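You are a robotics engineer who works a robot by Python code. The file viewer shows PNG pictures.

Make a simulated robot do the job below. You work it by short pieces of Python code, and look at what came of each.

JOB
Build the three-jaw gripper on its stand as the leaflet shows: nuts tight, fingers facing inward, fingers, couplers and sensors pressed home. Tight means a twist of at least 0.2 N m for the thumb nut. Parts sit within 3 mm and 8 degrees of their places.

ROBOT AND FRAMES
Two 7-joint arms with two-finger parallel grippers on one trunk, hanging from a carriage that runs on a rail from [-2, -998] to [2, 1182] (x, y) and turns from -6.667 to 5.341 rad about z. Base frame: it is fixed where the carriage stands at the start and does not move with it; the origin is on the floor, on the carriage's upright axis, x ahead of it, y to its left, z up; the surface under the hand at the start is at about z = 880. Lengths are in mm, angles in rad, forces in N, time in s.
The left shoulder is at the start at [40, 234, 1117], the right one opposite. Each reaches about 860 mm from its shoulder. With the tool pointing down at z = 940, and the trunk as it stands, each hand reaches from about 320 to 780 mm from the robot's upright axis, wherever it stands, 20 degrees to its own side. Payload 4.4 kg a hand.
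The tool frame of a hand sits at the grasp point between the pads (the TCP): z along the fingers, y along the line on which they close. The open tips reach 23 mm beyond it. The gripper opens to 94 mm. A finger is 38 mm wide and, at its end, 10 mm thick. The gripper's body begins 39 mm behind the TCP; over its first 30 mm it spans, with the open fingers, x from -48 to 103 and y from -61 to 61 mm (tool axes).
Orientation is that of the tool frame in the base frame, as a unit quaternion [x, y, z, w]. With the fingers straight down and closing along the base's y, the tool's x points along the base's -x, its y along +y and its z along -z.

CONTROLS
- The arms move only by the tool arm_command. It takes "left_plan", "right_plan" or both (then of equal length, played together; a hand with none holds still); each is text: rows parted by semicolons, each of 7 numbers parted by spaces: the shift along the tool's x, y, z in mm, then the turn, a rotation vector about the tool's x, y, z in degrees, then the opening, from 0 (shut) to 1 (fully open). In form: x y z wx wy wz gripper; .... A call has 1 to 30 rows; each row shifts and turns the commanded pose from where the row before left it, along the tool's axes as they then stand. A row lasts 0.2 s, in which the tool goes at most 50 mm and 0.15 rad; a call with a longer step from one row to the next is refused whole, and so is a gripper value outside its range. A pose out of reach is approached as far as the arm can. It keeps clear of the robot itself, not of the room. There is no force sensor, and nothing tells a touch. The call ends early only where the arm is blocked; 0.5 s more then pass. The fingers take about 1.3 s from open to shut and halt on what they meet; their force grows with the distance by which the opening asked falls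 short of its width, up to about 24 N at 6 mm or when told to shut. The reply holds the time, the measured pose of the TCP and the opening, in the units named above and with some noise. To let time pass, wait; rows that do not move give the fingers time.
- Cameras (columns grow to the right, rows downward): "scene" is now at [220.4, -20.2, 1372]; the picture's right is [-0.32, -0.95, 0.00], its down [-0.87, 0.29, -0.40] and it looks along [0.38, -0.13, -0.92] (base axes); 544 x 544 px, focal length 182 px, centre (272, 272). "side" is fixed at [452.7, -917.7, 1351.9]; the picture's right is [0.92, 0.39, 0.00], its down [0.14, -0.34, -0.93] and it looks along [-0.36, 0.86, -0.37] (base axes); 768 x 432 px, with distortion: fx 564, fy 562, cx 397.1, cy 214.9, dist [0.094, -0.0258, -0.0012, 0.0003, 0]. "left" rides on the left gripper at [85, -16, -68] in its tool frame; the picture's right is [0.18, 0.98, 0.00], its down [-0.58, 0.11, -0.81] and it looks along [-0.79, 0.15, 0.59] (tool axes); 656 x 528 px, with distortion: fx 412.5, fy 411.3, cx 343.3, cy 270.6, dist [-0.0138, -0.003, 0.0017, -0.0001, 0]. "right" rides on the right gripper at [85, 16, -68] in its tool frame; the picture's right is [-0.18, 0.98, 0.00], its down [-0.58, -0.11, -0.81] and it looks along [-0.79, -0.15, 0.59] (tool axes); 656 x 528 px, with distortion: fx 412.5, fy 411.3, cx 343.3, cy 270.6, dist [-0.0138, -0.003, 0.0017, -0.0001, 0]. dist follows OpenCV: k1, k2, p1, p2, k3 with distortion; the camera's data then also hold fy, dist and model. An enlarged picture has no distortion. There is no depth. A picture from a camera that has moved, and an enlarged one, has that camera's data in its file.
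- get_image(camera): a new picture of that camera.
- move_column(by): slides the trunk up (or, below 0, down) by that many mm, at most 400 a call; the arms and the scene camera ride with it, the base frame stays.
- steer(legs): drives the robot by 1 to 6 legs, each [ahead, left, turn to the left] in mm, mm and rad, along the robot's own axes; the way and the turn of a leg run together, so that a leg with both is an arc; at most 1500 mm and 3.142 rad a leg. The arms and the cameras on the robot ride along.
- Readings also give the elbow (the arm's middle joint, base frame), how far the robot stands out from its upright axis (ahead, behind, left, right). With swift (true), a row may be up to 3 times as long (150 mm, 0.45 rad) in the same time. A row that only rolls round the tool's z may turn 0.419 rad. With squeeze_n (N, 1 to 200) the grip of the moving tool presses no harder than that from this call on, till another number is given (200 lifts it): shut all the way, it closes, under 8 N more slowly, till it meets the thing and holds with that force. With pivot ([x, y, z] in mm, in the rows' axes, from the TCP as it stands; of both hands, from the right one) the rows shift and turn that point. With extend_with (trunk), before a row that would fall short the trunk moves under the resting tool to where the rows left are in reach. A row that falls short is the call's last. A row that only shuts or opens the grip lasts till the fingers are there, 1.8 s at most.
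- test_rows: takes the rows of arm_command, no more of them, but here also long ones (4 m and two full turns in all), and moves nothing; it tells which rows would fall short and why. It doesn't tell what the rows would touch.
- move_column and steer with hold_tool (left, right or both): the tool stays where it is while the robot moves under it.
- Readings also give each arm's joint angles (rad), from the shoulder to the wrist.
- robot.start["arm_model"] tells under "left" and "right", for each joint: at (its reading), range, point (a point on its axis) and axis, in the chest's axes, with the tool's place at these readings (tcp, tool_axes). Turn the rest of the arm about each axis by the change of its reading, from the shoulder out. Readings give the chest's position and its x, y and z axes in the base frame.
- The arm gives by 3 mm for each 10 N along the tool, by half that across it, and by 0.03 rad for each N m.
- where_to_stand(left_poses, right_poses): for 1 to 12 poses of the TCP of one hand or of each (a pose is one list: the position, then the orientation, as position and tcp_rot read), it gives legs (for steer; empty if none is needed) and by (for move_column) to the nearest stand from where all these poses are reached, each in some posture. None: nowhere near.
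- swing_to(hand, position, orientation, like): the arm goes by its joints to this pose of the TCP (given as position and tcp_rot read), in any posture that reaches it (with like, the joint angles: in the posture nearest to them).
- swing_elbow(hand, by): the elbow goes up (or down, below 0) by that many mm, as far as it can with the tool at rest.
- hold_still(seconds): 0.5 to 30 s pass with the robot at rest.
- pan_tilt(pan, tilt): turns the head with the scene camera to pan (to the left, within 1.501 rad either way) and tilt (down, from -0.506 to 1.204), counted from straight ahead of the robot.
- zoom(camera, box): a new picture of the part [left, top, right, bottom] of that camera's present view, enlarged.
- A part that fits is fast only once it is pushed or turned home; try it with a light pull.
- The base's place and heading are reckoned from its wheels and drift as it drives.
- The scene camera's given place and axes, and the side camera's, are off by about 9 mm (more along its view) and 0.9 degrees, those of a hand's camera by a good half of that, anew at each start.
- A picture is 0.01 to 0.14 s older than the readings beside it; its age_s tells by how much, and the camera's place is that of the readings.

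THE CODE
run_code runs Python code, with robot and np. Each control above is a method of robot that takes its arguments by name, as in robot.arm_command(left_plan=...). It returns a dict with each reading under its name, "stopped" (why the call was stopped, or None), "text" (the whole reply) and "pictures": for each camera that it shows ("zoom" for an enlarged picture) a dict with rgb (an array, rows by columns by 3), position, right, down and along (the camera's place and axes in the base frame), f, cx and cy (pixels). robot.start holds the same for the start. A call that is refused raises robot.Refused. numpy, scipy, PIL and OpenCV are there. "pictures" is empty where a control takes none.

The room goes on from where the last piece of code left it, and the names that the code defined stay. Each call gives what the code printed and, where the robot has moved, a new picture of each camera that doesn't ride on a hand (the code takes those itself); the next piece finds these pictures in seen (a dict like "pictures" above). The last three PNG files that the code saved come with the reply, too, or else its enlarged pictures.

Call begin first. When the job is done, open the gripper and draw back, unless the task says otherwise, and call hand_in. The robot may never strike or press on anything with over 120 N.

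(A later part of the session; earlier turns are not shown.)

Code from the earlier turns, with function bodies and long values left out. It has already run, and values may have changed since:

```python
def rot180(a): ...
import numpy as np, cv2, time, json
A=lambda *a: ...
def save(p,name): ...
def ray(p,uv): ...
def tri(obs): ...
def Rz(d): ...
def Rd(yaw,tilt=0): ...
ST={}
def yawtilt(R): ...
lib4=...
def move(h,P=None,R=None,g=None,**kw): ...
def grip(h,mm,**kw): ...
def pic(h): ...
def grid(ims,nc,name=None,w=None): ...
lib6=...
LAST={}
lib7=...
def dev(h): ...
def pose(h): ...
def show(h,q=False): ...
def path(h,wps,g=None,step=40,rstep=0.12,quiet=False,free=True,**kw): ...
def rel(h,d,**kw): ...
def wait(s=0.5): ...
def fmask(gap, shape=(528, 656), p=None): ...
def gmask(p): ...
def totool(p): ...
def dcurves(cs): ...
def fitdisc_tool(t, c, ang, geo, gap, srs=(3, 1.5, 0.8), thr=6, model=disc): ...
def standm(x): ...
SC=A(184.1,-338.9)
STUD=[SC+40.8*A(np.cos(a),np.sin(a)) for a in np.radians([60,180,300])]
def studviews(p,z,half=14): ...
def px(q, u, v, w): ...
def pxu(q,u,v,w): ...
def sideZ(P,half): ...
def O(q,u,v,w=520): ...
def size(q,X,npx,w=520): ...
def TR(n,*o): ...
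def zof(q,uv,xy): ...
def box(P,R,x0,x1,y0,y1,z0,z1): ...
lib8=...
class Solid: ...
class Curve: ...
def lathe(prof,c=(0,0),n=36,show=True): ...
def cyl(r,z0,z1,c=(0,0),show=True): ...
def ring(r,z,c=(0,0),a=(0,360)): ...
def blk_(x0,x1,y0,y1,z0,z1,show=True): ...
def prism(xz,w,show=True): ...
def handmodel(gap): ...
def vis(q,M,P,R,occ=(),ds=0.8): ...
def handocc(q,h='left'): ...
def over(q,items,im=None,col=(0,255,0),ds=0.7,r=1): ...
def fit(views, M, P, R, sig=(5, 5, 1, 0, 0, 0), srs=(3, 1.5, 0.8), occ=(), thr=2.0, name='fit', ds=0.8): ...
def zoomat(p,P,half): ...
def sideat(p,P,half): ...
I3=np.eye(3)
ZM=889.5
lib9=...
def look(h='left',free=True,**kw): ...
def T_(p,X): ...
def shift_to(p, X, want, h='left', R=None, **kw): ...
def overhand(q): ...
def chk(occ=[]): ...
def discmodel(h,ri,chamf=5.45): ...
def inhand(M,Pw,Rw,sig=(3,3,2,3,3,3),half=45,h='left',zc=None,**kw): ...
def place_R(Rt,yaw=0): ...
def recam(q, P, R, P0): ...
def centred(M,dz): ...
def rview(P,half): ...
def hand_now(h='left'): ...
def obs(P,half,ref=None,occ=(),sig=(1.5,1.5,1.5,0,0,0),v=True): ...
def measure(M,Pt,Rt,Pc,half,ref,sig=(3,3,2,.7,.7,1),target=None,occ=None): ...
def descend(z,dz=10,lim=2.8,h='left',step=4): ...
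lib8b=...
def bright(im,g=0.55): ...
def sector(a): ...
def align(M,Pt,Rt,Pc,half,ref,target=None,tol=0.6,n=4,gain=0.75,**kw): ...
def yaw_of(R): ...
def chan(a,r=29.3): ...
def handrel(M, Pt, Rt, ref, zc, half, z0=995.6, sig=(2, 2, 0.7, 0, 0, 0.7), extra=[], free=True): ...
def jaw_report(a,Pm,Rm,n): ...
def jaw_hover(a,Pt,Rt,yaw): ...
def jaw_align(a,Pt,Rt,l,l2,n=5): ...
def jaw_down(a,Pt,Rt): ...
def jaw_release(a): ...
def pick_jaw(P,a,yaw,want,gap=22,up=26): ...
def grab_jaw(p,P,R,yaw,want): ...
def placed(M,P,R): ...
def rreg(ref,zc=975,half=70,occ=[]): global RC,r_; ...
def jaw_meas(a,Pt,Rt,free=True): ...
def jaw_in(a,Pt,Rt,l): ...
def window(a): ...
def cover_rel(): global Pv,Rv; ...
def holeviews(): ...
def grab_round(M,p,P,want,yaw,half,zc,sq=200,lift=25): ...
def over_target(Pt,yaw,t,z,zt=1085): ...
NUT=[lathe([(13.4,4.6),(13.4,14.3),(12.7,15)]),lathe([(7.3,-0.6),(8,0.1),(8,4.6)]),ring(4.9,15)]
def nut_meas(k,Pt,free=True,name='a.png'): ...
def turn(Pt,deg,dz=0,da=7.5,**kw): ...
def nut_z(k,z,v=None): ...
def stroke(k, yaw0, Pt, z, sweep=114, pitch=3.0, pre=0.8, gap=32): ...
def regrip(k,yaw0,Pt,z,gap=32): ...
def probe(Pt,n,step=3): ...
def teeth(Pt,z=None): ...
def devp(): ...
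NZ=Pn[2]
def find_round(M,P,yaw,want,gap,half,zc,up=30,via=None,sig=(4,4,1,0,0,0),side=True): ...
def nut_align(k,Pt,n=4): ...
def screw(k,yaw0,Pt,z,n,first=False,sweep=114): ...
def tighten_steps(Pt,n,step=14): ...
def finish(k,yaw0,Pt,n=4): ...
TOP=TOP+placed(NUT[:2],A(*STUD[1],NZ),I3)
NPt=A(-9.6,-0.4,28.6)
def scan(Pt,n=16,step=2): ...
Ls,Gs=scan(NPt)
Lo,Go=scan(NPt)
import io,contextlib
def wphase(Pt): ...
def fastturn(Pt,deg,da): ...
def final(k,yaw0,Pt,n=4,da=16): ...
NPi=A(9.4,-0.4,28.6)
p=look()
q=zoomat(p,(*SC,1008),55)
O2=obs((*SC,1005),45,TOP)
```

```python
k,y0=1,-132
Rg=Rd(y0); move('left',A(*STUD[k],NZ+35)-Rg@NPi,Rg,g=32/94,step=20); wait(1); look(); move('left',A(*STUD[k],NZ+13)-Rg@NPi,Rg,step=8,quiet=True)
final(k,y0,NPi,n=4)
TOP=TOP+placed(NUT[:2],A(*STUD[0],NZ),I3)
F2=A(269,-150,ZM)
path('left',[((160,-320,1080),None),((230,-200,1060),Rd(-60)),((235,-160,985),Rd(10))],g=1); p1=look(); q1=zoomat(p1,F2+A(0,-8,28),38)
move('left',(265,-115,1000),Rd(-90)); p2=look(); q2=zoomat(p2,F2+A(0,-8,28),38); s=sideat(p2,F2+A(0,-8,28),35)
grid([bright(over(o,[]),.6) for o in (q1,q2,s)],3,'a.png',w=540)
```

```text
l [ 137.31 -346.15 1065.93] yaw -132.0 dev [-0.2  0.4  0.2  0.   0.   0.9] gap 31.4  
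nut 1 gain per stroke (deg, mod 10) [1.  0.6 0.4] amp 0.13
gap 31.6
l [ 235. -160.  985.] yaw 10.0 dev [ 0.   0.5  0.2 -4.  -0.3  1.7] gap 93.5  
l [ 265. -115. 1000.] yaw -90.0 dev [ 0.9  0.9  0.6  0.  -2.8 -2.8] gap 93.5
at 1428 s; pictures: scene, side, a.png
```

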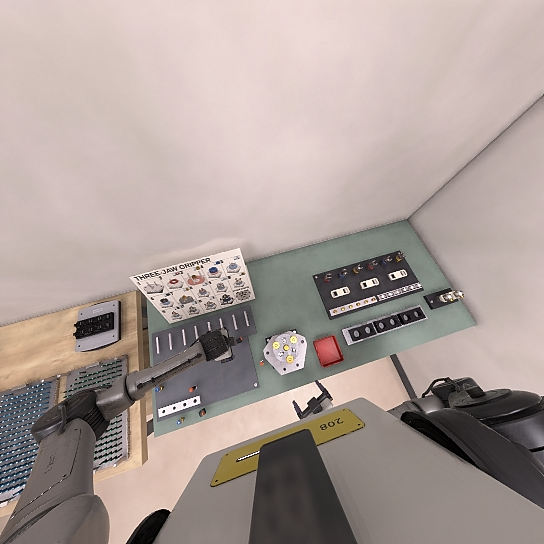

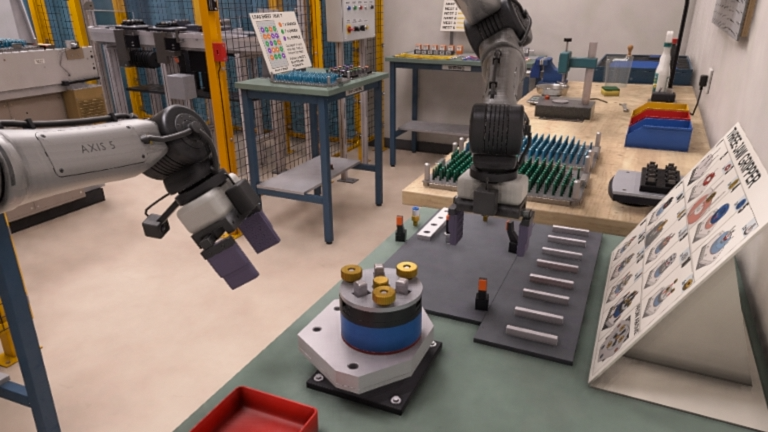

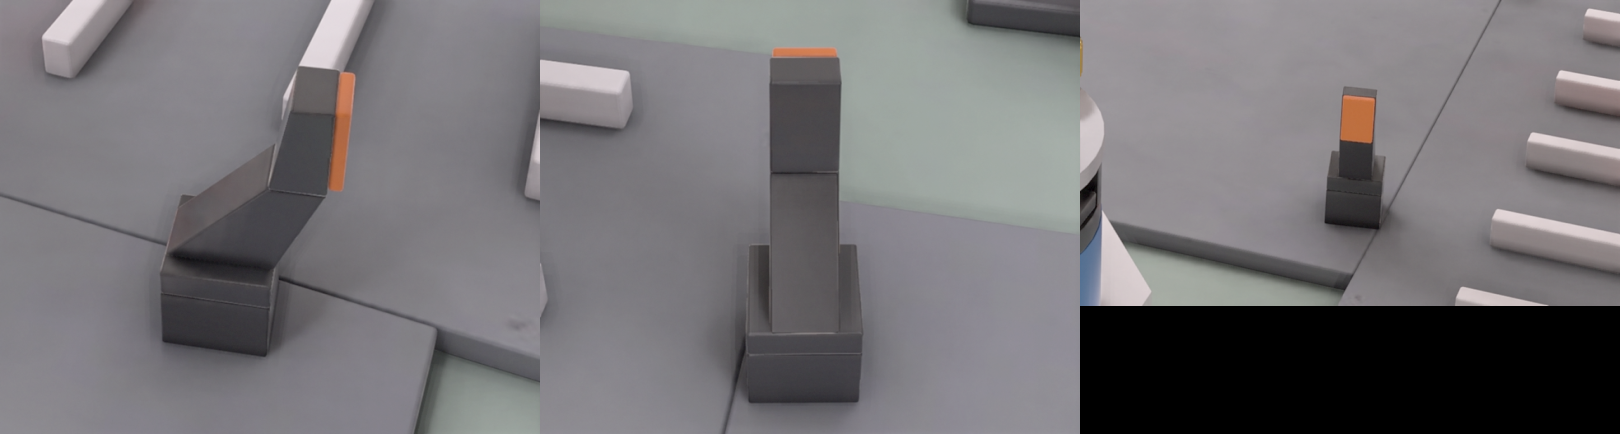

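```python
c={}
for n,a,b in [('t1',(162,277),(862,334)),('t2',(181,196),(749,334)),('t3',(277,287),(857,245)),('b1',(164,341),(858,400)),('k1',(270,190),(839,173)),('k2',(274,146),(771,173)),('u1',(293,112),(840,83)),('u2',(336,116),(839,58)),('u3',(300,67),(770,83))]:
    c[n],e=tri([O(q1,*a,540),O(q2,b[0]-540,b[1],540)]); print(n,c[n],'%.2f'%e[0],end=' | ')
u=c['t3']-c['t1']; w=c['t2']-c['t1']; ang=np.degrees(np.arctan2(u[1],u[0])); o=(c['t2']+c['t3'])/2; o[2]=c['b1'][2]; print('\n',ang,np.degrees(np.arctan2(w[1],w[0]))-90,o)
ang=(ang+np.degrees(np.arctan2(w[1],w[0]))-90)/2
for n in c: print(n,Rz(-ang)@(c[n]-o),end=' ')
def onlat(q,uv,lat):
    v=Rz(-ang)@ray(q,px(q,*uv,540))[0]; s=Rz(-ang)@(q['position']-o); return s+v*(lat-s[1])/v[1]
print(); print([onlat(q1,uv,-5.5).round(1) for uv in[(327,195),(272,267),(168,256),(352,116),(342,191),(329,190)]])
FP0,FA0=o,ang
```

```text
t1 [ 256.98 -142.32  907.74] 0.04 | t2 [ 275.65 -138.35  908.42] 0.03 | t3 [ 260.99 -161.75  908.04] 0.77 | b1 [ 257.01 -142.14  889.28] 0.09 | k1 [ 264.17 -158.98  928.33] 0.28 | k2 [ 275.23 -156.46  928.19] 0.23 | u1 [ 264.87 -161.89  945.99] 0.17 | u2 [ 266.09 -168.34  946.02] 0.35 | u3 [ 276.1  -159.71  945.94] 0.07 | 
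 -78.33686892260064 -77.96939738396465 [ 268.32 -150.05  889.28]
t1 [-9.89 -9.51 18.46] t2 [-9.95  9.58 19.15] t3 [ 9.95 -9.58 18.76] b1 [-10.06  -9.44   0.  ] k1 [ 7.89 -5.89 39.05] k2 [ 7.7   5.45 38.91] u1 [10.88 -5.8  56.71] u2 [17.45 -5.93 56.74] u3 [11.05  5.63 56.66] 
[array([17.5, -5.5, 39.3]), array([ 9.1, -5.5, 19.9]), array([-9.6, -5.5, 19.4]), array([20.1, -5.5, 57.1]), array([19.8, -5.5, 40.7]), array([17.7, -5.5, 40.6])]
at 1428 s; pictures: none, as the robot has not moved
```

```python
import inspect
import glob,os
print(sorted(glob.glob('*.png'),key=os.path.getmtime)[-60:])
print(os.getcwd())
s=robot.get_image(camera='scene')['pictures']['scene']; sd=robot.get_image(camera='side')['pictures']['side']
print(s['position'],s['along'])
from PIL import Image
Image.fromarray(s['rgb']).resize((1088,1088),Image.LANCZOS).save('scene.png'); Image.fromarray(sd['rgb']).resize((1536,864),Image.LANCZOS).save('side.png')
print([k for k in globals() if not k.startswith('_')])
```

```text
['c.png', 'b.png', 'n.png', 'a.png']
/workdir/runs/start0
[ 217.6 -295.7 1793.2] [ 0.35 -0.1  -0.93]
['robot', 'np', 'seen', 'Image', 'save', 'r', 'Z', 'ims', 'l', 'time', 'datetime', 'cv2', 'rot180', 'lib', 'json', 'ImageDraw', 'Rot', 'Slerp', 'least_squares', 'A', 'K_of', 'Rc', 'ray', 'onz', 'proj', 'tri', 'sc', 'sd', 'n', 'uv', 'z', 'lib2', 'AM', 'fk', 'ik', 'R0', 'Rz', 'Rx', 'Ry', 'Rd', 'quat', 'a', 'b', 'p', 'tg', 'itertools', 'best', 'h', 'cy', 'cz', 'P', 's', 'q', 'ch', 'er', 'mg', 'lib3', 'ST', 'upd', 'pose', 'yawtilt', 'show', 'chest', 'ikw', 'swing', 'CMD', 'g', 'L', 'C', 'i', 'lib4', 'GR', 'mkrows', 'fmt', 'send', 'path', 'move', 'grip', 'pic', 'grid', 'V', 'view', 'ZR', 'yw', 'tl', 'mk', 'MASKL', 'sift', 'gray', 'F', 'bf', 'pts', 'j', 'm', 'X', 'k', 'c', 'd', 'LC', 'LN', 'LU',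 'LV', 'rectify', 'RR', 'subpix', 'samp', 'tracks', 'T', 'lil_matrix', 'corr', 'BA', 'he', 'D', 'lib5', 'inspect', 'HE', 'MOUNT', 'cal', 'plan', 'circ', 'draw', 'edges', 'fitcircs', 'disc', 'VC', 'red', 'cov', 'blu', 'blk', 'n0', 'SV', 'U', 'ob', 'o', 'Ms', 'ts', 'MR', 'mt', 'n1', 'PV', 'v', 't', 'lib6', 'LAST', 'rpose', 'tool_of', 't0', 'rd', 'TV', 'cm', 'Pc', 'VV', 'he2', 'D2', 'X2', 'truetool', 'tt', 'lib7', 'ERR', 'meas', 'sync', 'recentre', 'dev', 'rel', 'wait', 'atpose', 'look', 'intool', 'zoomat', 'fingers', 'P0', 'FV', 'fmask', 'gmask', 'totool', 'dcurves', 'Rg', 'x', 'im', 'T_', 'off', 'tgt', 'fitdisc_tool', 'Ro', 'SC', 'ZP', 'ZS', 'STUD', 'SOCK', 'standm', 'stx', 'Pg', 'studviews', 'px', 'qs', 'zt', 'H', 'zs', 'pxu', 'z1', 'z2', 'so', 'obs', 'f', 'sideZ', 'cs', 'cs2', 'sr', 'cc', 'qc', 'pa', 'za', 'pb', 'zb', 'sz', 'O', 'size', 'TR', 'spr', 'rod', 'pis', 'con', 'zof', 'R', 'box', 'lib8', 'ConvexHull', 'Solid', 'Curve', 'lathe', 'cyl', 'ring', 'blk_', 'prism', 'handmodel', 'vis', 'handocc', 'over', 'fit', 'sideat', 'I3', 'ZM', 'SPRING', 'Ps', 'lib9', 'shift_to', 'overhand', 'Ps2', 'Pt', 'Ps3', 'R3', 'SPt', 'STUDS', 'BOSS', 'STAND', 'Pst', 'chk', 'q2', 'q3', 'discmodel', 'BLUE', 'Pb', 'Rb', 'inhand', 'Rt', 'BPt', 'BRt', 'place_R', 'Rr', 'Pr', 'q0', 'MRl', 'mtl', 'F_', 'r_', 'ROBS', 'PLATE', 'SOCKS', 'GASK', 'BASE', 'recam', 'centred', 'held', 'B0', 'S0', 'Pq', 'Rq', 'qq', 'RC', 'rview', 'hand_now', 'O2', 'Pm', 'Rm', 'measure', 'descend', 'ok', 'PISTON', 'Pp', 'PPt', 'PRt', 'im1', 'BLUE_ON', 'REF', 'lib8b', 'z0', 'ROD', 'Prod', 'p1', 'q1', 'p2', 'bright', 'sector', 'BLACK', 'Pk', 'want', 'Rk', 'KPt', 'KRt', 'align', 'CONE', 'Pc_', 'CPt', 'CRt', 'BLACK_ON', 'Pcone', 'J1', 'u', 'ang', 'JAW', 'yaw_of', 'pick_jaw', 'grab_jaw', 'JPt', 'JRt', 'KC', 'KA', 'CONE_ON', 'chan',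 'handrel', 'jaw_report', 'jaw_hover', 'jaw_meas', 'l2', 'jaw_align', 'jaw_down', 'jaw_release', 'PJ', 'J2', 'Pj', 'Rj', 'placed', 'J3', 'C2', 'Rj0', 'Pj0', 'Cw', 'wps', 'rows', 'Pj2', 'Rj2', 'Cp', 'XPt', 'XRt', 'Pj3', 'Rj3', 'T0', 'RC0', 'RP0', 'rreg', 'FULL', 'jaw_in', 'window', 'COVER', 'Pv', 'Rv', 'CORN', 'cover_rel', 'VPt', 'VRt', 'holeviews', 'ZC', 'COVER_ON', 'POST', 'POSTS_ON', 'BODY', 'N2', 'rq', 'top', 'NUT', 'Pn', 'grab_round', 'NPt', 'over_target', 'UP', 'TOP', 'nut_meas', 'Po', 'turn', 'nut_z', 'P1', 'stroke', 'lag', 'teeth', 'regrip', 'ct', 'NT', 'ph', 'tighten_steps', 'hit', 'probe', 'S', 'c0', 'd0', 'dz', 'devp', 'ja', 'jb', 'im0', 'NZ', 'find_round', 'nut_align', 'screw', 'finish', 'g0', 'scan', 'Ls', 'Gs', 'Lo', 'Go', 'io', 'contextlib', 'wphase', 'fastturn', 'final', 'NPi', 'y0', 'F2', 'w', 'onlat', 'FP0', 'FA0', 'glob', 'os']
at 1428 s; pictures: scene.png, side.png
```

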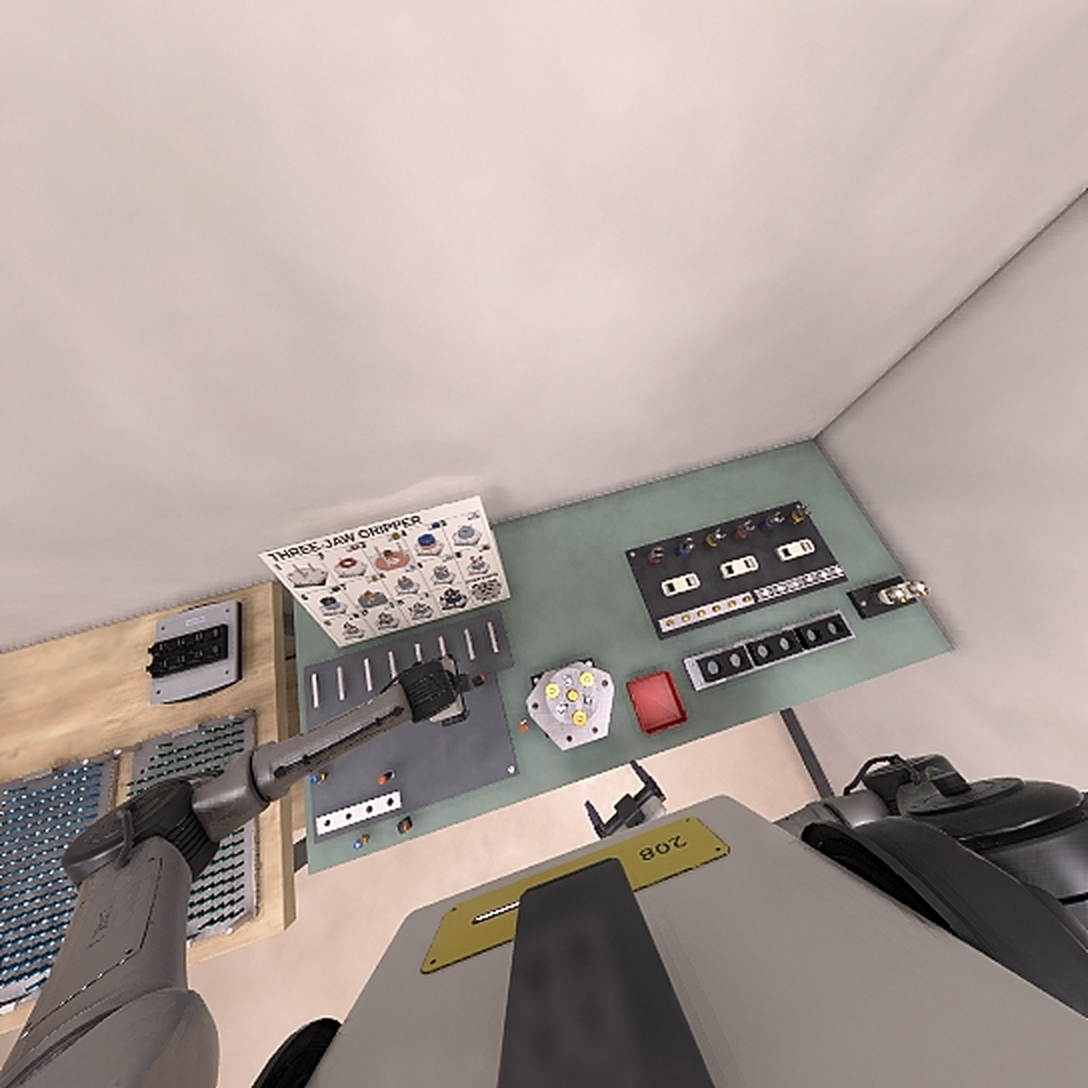

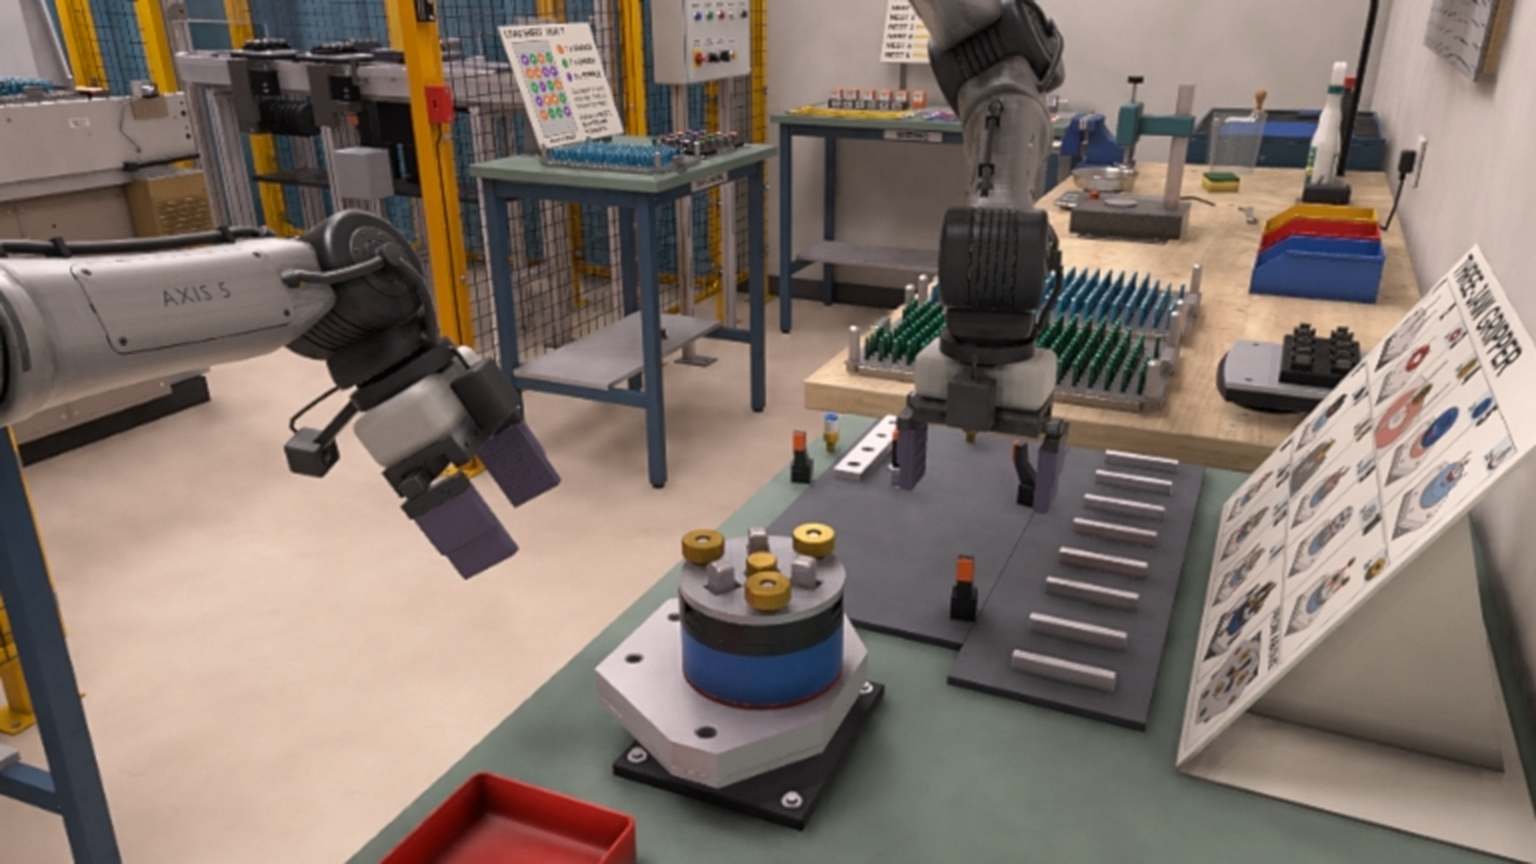

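```python
z1=robot.zoom(camera='scene',box=[160,280,260,330])['pictures']['zoom']
z2=robot.zoom(camera='side',box=[590,270,680,370])['pictures']['zoom']
Image.fromarray(z1['rgb']).resize((1400,int(1400*z1['rgb'].shape[0]/z1['rgb'].shape[1])),Image.LANCZOS).save('a.png')
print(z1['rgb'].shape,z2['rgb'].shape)
Image.fromarray(z2['rgb']).save('b.png')
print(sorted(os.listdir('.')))
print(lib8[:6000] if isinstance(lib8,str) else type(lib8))
```

```text
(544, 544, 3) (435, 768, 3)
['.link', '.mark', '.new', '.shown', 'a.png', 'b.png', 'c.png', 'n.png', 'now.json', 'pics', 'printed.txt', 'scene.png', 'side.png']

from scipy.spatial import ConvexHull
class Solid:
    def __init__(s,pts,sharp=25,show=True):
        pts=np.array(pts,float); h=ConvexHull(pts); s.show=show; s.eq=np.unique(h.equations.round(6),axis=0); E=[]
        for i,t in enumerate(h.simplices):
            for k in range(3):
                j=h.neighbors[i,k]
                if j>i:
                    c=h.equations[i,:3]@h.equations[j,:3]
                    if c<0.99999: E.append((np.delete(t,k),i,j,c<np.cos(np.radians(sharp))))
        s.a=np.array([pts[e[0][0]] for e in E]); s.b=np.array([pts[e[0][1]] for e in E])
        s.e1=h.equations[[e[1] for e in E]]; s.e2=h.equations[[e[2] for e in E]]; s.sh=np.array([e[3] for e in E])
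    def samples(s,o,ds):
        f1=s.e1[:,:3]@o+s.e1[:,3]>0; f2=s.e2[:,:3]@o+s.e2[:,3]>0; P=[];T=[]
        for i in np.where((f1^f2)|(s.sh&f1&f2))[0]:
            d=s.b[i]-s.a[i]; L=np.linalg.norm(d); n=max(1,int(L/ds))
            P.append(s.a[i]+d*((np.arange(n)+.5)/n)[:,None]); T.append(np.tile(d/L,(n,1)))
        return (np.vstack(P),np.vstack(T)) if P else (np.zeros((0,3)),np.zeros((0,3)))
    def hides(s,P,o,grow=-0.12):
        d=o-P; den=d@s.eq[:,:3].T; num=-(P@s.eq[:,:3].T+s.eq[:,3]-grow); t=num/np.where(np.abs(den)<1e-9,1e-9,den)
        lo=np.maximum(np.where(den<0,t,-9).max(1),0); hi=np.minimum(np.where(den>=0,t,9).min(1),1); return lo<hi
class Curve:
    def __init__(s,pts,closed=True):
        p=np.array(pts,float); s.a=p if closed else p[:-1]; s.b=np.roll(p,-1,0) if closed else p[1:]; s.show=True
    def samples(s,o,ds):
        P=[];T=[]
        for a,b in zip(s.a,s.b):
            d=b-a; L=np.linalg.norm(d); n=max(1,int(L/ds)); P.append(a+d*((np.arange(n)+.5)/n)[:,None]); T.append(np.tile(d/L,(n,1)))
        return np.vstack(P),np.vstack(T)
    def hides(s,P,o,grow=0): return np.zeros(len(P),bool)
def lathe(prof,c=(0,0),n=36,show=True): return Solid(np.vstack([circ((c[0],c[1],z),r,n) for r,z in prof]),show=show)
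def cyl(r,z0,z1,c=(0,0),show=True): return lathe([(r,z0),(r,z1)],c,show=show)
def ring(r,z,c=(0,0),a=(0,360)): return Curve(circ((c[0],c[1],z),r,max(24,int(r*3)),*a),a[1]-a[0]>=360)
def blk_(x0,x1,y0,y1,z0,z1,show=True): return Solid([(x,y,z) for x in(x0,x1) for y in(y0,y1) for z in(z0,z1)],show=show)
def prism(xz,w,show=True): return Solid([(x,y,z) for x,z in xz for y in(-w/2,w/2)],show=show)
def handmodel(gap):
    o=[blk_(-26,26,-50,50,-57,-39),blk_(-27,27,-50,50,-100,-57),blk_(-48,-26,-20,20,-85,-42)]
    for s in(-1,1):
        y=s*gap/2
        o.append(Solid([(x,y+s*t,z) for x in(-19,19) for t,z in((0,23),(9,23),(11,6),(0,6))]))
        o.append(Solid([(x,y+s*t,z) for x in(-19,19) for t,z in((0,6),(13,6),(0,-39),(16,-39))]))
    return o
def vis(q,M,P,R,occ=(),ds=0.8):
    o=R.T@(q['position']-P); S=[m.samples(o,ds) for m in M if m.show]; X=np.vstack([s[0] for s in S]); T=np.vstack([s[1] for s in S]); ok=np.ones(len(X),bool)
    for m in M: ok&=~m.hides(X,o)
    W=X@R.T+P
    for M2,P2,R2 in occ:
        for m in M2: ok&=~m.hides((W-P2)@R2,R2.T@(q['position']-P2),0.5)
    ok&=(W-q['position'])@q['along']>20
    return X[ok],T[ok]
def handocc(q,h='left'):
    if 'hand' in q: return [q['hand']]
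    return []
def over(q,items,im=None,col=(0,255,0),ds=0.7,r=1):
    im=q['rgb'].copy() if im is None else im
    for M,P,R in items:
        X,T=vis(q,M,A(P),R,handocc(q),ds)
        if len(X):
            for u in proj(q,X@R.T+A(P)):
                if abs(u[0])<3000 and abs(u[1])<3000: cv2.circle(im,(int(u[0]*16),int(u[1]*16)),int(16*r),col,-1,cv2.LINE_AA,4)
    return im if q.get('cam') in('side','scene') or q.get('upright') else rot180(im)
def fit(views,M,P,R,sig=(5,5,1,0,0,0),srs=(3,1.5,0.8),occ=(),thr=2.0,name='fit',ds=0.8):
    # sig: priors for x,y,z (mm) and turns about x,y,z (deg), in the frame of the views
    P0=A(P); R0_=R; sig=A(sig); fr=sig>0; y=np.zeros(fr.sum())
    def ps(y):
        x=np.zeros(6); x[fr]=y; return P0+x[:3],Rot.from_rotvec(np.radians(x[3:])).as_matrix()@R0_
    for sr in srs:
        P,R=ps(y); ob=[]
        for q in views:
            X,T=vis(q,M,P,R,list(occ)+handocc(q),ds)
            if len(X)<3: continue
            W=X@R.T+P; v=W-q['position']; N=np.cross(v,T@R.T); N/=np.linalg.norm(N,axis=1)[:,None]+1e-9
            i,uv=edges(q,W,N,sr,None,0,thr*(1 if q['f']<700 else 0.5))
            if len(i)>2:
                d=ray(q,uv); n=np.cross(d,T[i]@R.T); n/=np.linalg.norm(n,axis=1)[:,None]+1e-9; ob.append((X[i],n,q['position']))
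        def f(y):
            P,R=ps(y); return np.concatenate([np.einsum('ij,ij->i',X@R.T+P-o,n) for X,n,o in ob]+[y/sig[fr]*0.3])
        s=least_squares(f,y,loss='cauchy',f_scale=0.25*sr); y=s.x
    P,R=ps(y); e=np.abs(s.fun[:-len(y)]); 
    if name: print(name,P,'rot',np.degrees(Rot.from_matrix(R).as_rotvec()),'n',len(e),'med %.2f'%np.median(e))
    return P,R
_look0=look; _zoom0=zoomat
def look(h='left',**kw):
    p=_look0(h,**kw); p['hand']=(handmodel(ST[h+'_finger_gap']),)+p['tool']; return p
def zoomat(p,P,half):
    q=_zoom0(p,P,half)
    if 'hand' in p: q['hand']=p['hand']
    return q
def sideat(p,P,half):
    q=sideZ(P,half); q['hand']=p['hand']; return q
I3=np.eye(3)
at 1428 s; pictures: a.png, b.png
```

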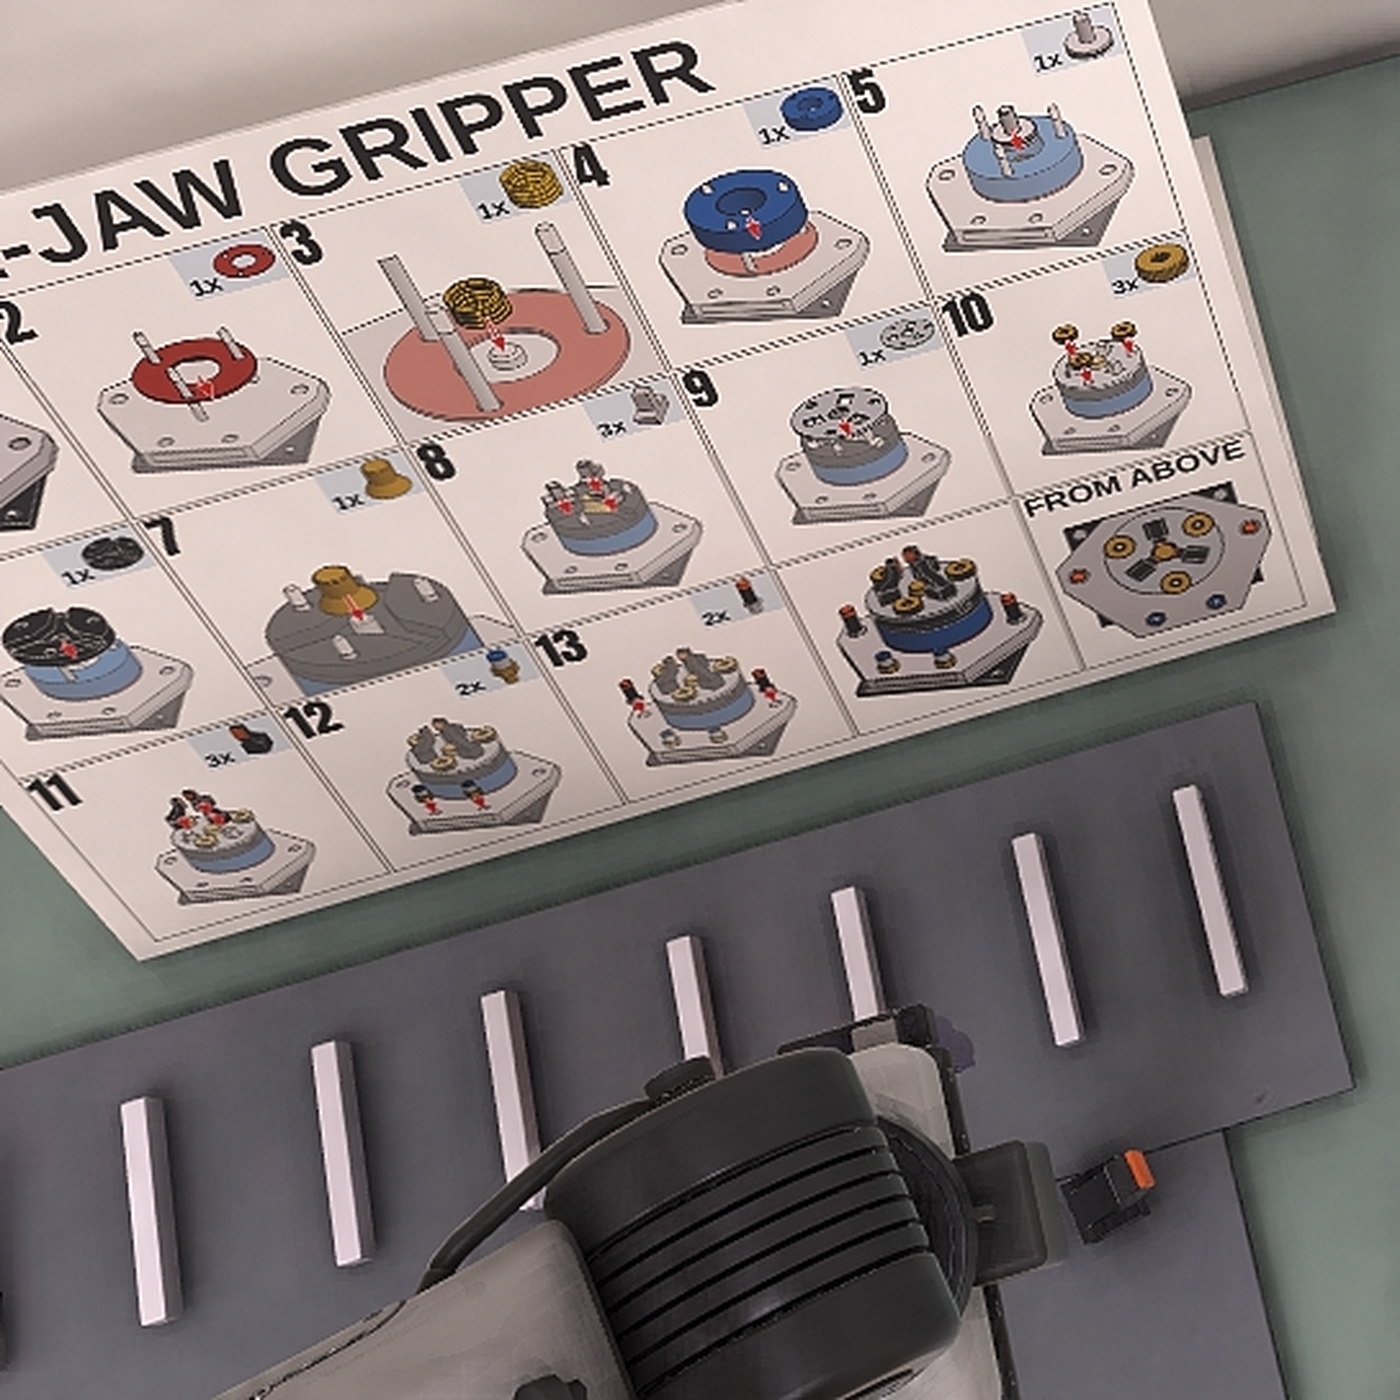

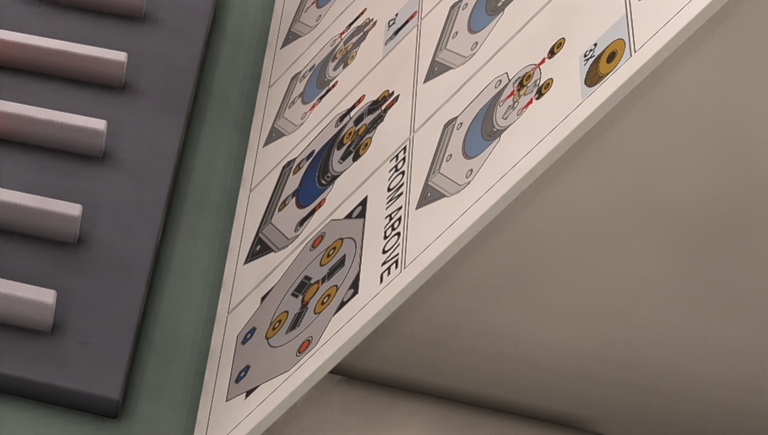

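```python
for L_ in (lib4,lib6,lib7,lib9,lib8b): print(L_); print('#'*20)
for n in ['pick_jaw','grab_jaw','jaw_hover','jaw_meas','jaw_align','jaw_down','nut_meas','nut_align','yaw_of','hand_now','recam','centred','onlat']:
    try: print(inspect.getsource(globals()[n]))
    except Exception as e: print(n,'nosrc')
save(np.zeros((8,8,3),np.uint8),'n.png') if False else None
```

```text
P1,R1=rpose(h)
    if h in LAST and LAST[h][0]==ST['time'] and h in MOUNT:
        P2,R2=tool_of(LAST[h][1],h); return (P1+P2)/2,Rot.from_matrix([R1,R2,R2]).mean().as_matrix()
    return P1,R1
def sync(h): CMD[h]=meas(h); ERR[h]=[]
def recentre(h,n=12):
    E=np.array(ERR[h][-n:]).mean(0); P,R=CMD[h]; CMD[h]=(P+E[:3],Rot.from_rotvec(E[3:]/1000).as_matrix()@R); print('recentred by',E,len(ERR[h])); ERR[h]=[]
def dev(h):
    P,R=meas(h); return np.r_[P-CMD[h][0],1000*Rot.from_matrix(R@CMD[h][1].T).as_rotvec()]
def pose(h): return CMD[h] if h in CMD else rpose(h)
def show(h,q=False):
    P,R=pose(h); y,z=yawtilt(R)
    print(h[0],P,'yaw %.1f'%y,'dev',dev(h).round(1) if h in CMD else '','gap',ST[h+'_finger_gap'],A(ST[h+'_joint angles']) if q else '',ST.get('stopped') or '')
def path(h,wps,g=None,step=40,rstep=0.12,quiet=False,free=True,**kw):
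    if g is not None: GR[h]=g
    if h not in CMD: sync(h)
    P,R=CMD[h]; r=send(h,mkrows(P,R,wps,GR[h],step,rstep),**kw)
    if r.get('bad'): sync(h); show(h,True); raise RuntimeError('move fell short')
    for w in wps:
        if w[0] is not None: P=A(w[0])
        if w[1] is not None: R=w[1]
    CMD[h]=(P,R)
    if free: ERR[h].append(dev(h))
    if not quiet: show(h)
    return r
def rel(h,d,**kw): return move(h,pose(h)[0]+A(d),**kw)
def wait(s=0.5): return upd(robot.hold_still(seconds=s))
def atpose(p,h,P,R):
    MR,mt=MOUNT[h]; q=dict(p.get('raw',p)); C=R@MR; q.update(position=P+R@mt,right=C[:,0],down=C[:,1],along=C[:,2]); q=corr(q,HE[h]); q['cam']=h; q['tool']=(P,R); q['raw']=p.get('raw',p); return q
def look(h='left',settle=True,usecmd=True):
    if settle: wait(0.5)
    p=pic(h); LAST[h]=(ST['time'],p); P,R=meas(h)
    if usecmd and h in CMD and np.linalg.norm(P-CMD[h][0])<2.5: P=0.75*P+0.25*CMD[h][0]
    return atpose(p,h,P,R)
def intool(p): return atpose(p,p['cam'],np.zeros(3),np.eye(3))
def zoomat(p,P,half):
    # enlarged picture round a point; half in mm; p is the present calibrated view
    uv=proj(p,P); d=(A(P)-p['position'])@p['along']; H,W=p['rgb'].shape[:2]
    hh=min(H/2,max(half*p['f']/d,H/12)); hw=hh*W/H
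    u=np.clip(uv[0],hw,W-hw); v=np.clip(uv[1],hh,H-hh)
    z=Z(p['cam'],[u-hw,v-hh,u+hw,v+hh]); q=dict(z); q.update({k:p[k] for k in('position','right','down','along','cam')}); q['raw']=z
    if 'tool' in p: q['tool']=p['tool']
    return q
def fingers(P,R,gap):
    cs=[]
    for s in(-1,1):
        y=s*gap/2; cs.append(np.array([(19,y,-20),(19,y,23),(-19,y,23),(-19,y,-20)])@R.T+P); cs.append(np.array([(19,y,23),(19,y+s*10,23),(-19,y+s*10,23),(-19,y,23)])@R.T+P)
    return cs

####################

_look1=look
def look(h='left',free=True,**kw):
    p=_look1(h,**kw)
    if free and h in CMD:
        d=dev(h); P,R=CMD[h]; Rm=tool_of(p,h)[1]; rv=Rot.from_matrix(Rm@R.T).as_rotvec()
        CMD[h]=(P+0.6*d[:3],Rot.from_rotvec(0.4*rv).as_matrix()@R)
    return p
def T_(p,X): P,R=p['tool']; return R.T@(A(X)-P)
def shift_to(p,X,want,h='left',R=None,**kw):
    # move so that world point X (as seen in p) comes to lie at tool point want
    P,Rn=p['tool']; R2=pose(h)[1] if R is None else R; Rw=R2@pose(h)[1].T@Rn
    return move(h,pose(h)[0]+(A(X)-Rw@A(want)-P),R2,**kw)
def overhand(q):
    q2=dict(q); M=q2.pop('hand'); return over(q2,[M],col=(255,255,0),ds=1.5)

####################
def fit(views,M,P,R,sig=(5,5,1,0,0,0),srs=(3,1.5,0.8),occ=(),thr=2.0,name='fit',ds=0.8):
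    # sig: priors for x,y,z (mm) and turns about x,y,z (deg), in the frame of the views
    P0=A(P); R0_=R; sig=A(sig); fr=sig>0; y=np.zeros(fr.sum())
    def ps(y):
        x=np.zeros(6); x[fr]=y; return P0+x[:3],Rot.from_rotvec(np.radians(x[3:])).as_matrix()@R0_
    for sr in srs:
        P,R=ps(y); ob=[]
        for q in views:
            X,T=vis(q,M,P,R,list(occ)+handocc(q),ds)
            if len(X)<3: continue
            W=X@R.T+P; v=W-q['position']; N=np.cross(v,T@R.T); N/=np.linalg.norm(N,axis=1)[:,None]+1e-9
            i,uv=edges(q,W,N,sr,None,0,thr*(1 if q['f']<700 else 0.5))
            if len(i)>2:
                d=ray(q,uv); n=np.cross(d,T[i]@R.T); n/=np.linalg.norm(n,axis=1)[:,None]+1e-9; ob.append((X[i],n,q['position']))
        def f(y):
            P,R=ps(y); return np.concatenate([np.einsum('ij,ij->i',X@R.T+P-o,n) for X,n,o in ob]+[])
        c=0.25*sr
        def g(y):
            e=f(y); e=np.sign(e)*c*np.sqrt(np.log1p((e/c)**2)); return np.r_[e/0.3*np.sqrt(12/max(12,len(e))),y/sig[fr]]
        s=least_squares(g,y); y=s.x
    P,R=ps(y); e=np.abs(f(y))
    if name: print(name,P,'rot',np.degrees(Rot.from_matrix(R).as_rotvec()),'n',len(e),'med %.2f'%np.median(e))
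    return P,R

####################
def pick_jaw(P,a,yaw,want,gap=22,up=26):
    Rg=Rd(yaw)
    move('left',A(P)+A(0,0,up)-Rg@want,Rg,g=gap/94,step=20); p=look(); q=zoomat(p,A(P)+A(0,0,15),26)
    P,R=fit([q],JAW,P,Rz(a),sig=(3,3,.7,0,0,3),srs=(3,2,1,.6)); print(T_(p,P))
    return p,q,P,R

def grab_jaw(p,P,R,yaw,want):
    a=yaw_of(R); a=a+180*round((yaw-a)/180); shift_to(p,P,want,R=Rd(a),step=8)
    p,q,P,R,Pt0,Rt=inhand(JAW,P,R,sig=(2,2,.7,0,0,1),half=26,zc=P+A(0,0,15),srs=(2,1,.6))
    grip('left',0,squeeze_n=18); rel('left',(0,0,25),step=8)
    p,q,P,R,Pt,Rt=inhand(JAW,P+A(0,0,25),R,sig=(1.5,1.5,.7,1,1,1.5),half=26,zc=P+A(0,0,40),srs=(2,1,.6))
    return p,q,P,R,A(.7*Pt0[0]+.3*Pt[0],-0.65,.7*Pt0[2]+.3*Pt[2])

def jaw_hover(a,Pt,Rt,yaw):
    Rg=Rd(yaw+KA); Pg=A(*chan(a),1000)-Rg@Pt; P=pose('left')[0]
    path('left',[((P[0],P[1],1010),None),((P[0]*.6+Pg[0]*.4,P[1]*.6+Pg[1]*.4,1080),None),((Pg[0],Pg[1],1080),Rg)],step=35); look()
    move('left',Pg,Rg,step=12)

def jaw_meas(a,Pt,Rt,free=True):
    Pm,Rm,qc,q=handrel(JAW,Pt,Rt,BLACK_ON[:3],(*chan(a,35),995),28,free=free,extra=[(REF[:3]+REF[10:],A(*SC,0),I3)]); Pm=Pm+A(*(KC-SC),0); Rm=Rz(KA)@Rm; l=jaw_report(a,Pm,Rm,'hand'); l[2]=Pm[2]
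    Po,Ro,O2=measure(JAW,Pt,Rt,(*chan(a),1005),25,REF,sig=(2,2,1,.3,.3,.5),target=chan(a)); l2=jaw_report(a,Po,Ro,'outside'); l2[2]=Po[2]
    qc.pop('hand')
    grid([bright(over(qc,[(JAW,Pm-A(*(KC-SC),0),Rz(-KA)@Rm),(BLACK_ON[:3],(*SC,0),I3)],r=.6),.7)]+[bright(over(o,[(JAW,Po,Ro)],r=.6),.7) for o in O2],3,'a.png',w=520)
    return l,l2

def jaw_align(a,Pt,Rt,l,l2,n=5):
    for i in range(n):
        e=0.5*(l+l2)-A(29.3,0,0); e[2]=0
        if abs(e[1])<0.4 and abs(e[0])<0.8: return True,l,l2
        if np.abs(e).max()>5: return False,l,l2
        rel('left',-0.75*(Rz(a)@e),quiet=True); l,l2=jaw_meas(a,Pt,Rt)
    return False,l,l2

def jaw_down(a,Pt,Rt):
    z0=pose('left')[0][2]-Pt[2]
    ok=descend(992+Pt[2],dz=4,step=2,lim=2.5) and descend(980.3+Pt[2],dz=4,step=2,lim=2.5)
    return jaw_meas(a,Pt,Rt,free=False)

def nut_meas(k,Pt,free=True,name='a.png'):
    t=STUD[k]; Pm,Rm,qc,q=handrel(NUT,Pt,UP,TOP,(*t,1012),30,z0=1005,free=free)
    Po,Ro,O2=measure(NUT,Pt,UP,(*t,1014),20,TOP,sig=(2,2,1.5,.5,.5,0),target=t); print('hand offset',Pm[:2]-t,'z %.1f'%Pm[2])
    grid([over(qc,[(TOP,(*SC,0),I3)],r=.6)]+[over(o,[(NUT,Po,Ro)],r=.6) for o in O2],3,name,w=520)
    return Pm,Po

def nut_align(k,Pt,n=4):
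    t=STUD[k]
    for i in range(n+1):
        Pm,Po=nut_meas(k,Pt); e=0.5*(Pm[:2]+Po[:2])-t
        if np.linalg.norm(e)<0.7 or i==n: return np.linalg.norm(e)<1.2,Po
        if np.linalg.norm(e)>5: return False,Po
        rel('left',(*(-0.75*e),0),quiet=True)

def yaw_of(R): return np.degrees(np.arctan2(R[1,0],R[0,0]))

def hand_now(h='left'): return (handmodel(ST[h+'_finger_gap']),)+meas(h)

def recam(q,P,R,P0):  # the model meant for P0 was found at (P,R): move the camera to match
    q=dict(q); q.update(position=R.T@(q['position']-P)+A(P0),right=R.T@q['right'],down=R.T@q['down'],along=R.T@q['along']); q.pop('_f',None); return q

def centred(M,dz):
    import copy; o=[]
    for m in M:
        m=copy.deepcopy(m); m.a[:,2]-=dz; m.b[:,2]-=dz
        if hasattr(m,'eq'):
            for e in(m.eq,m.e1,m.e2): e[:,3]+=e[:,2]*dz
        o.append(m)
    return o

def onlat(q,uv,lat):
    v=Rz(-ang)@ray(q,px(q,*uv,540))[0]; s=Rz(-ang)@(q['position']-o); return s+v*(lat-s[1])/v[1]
at 1428 s; pictures: none, as the robot has not moved
```

```python
FING=[blk_(-10,10,-9.55,9.55,0,18.8),prism([(-9.7,18.8),(9.2,18.8),(17.5,39.2),(7.8,39)],11.4),prism([(7.8,39),(17.5,39.2),(17.5,56.7),(11,56.7)],11.4),blk_(17.5,20,-5,5,40.6,57)]
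path('left',[((265,-60,1030),Rd(-70)),((262,82,1020),Rd(0))],step=30)
p=look(); q=zoomat(p,A(270,82,915),50); so=sideat(p,A(270,82,915),50)
grid([rot180(p['rgb']),over(q,[(FING,(270,82,ZM),Rz(180))],r=.6),over(so,[(FING,(270,82,ZM),Rz(180))],r=.6)],3,'a.png',w=620); show('left',True)
```

```text
l [ 262.   82. 1020.] yaw 0.0 dev [-0.7  2.2  1.5 -2.   0.   2. ] gap 93.5  
l [ 261.6    82.93 1020.92] yaw -0.0 dev [-0.3  0.6  0.6 -0.9 -0.  -0.8] gap 93.5 [ 0.2   1.16 -1.12  1.97  0.72 -1.03  0.93]
at 1432 s; pictures: scene, side, a.png
```

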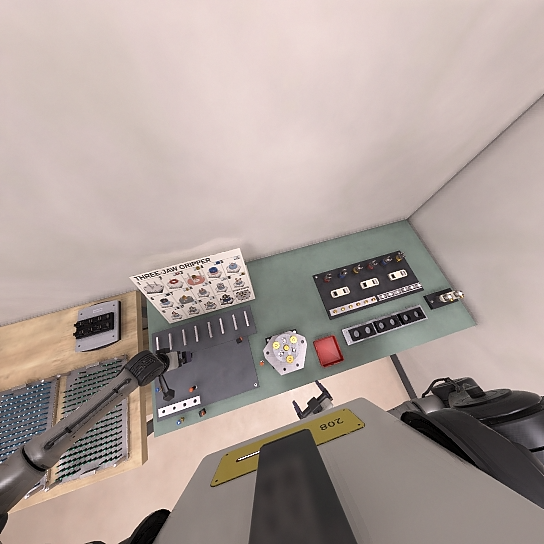

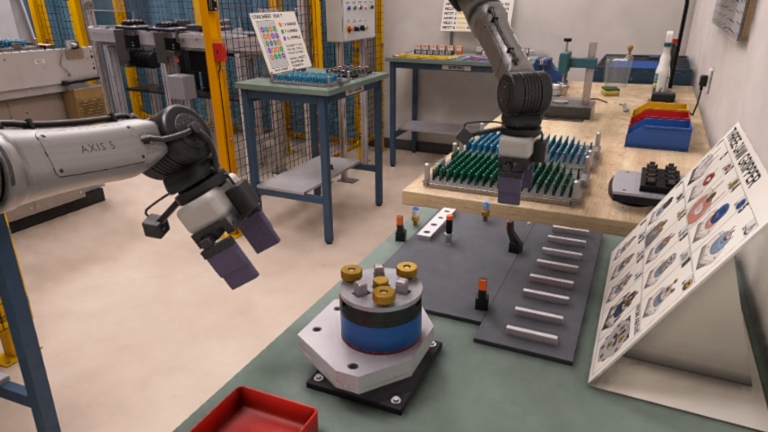

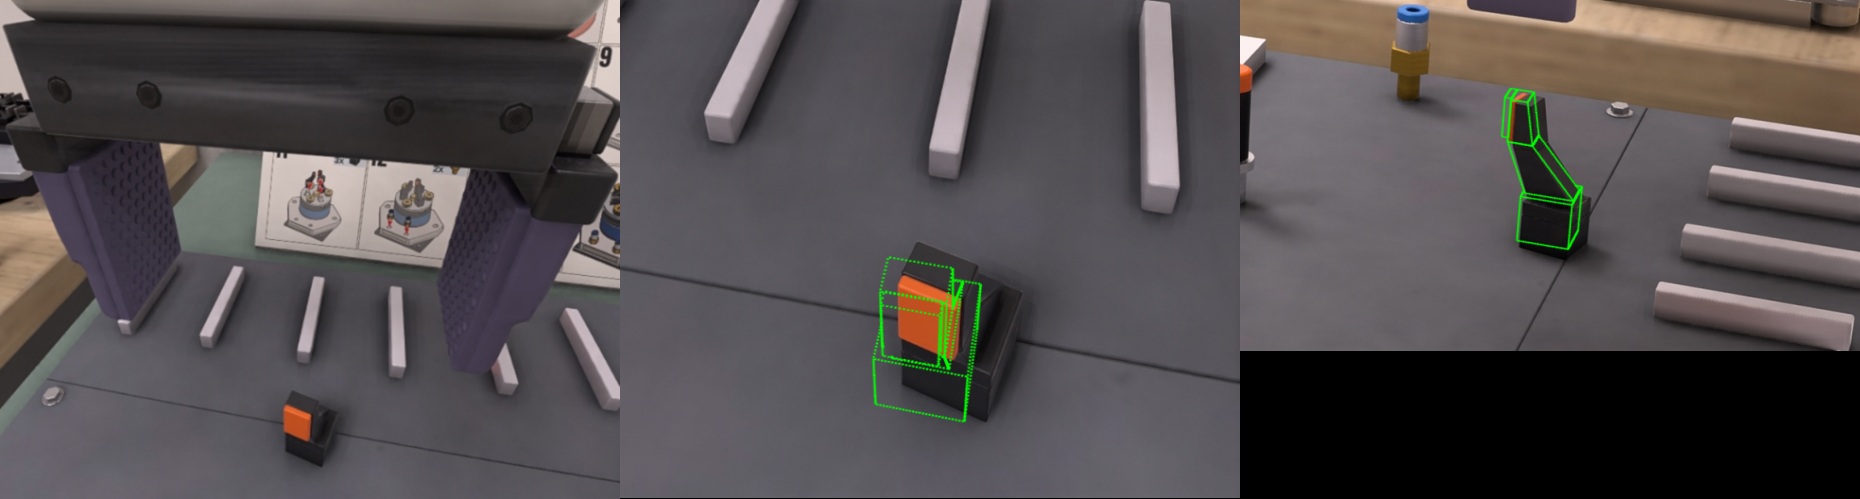

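```python
Pf,Rf=fit([q],FING,(273,76,ZM),Rz(168),sig=(5,5,.7,0,0,8),srs=(4,3,2,1,.6))
ims=[bright(over(q,[(FING,Pf,Rf)],r=.6),.7)]
FW=A(0,-0.4,42.8)   # part origin in the tool: tips 1 mm above the shoulders
a=yaw_of(Rf)-180; Rg=Rd(a)
move('left',Pf+A(0,0,45)-Rg@FW,Rg,g=40/94,step=15); p=look(); q=zoomat(p,Pf+A(0,0,28),36); so=sideat(p,Pf+A(0,0,28),36)
Pf,Rf=fit([q],FING,Pf,Rf,sig=(3,3,.7,0,0,3),srs=(3,2,1,.6)); print(T_(p,Pf))
grid(ims+[bright(over(q,[(FING,Pf,Rf)],r=.6),.7),bright(rot180(q['rgb']),.6),over(so,[(FING,Pf,Rf)],r=.6)],2,'a.png',w=700)
```

```text
fit [272.27  75.46 889.51] rot [  0.     0.   168.52] n 409 med 0.22
l [272.35  75.85 977.31] yaw -11.5 dev [ 2.   0.1 -0.3  4.  -0.4  0.1] gap 40.3  
fit [272.26  76.54 889.54] rot [  0.     0.   168.67] n 429 med 0.22
[ 1.42  0.26 88.01]
at 1434 s; pictures: scene, side, a.png
```

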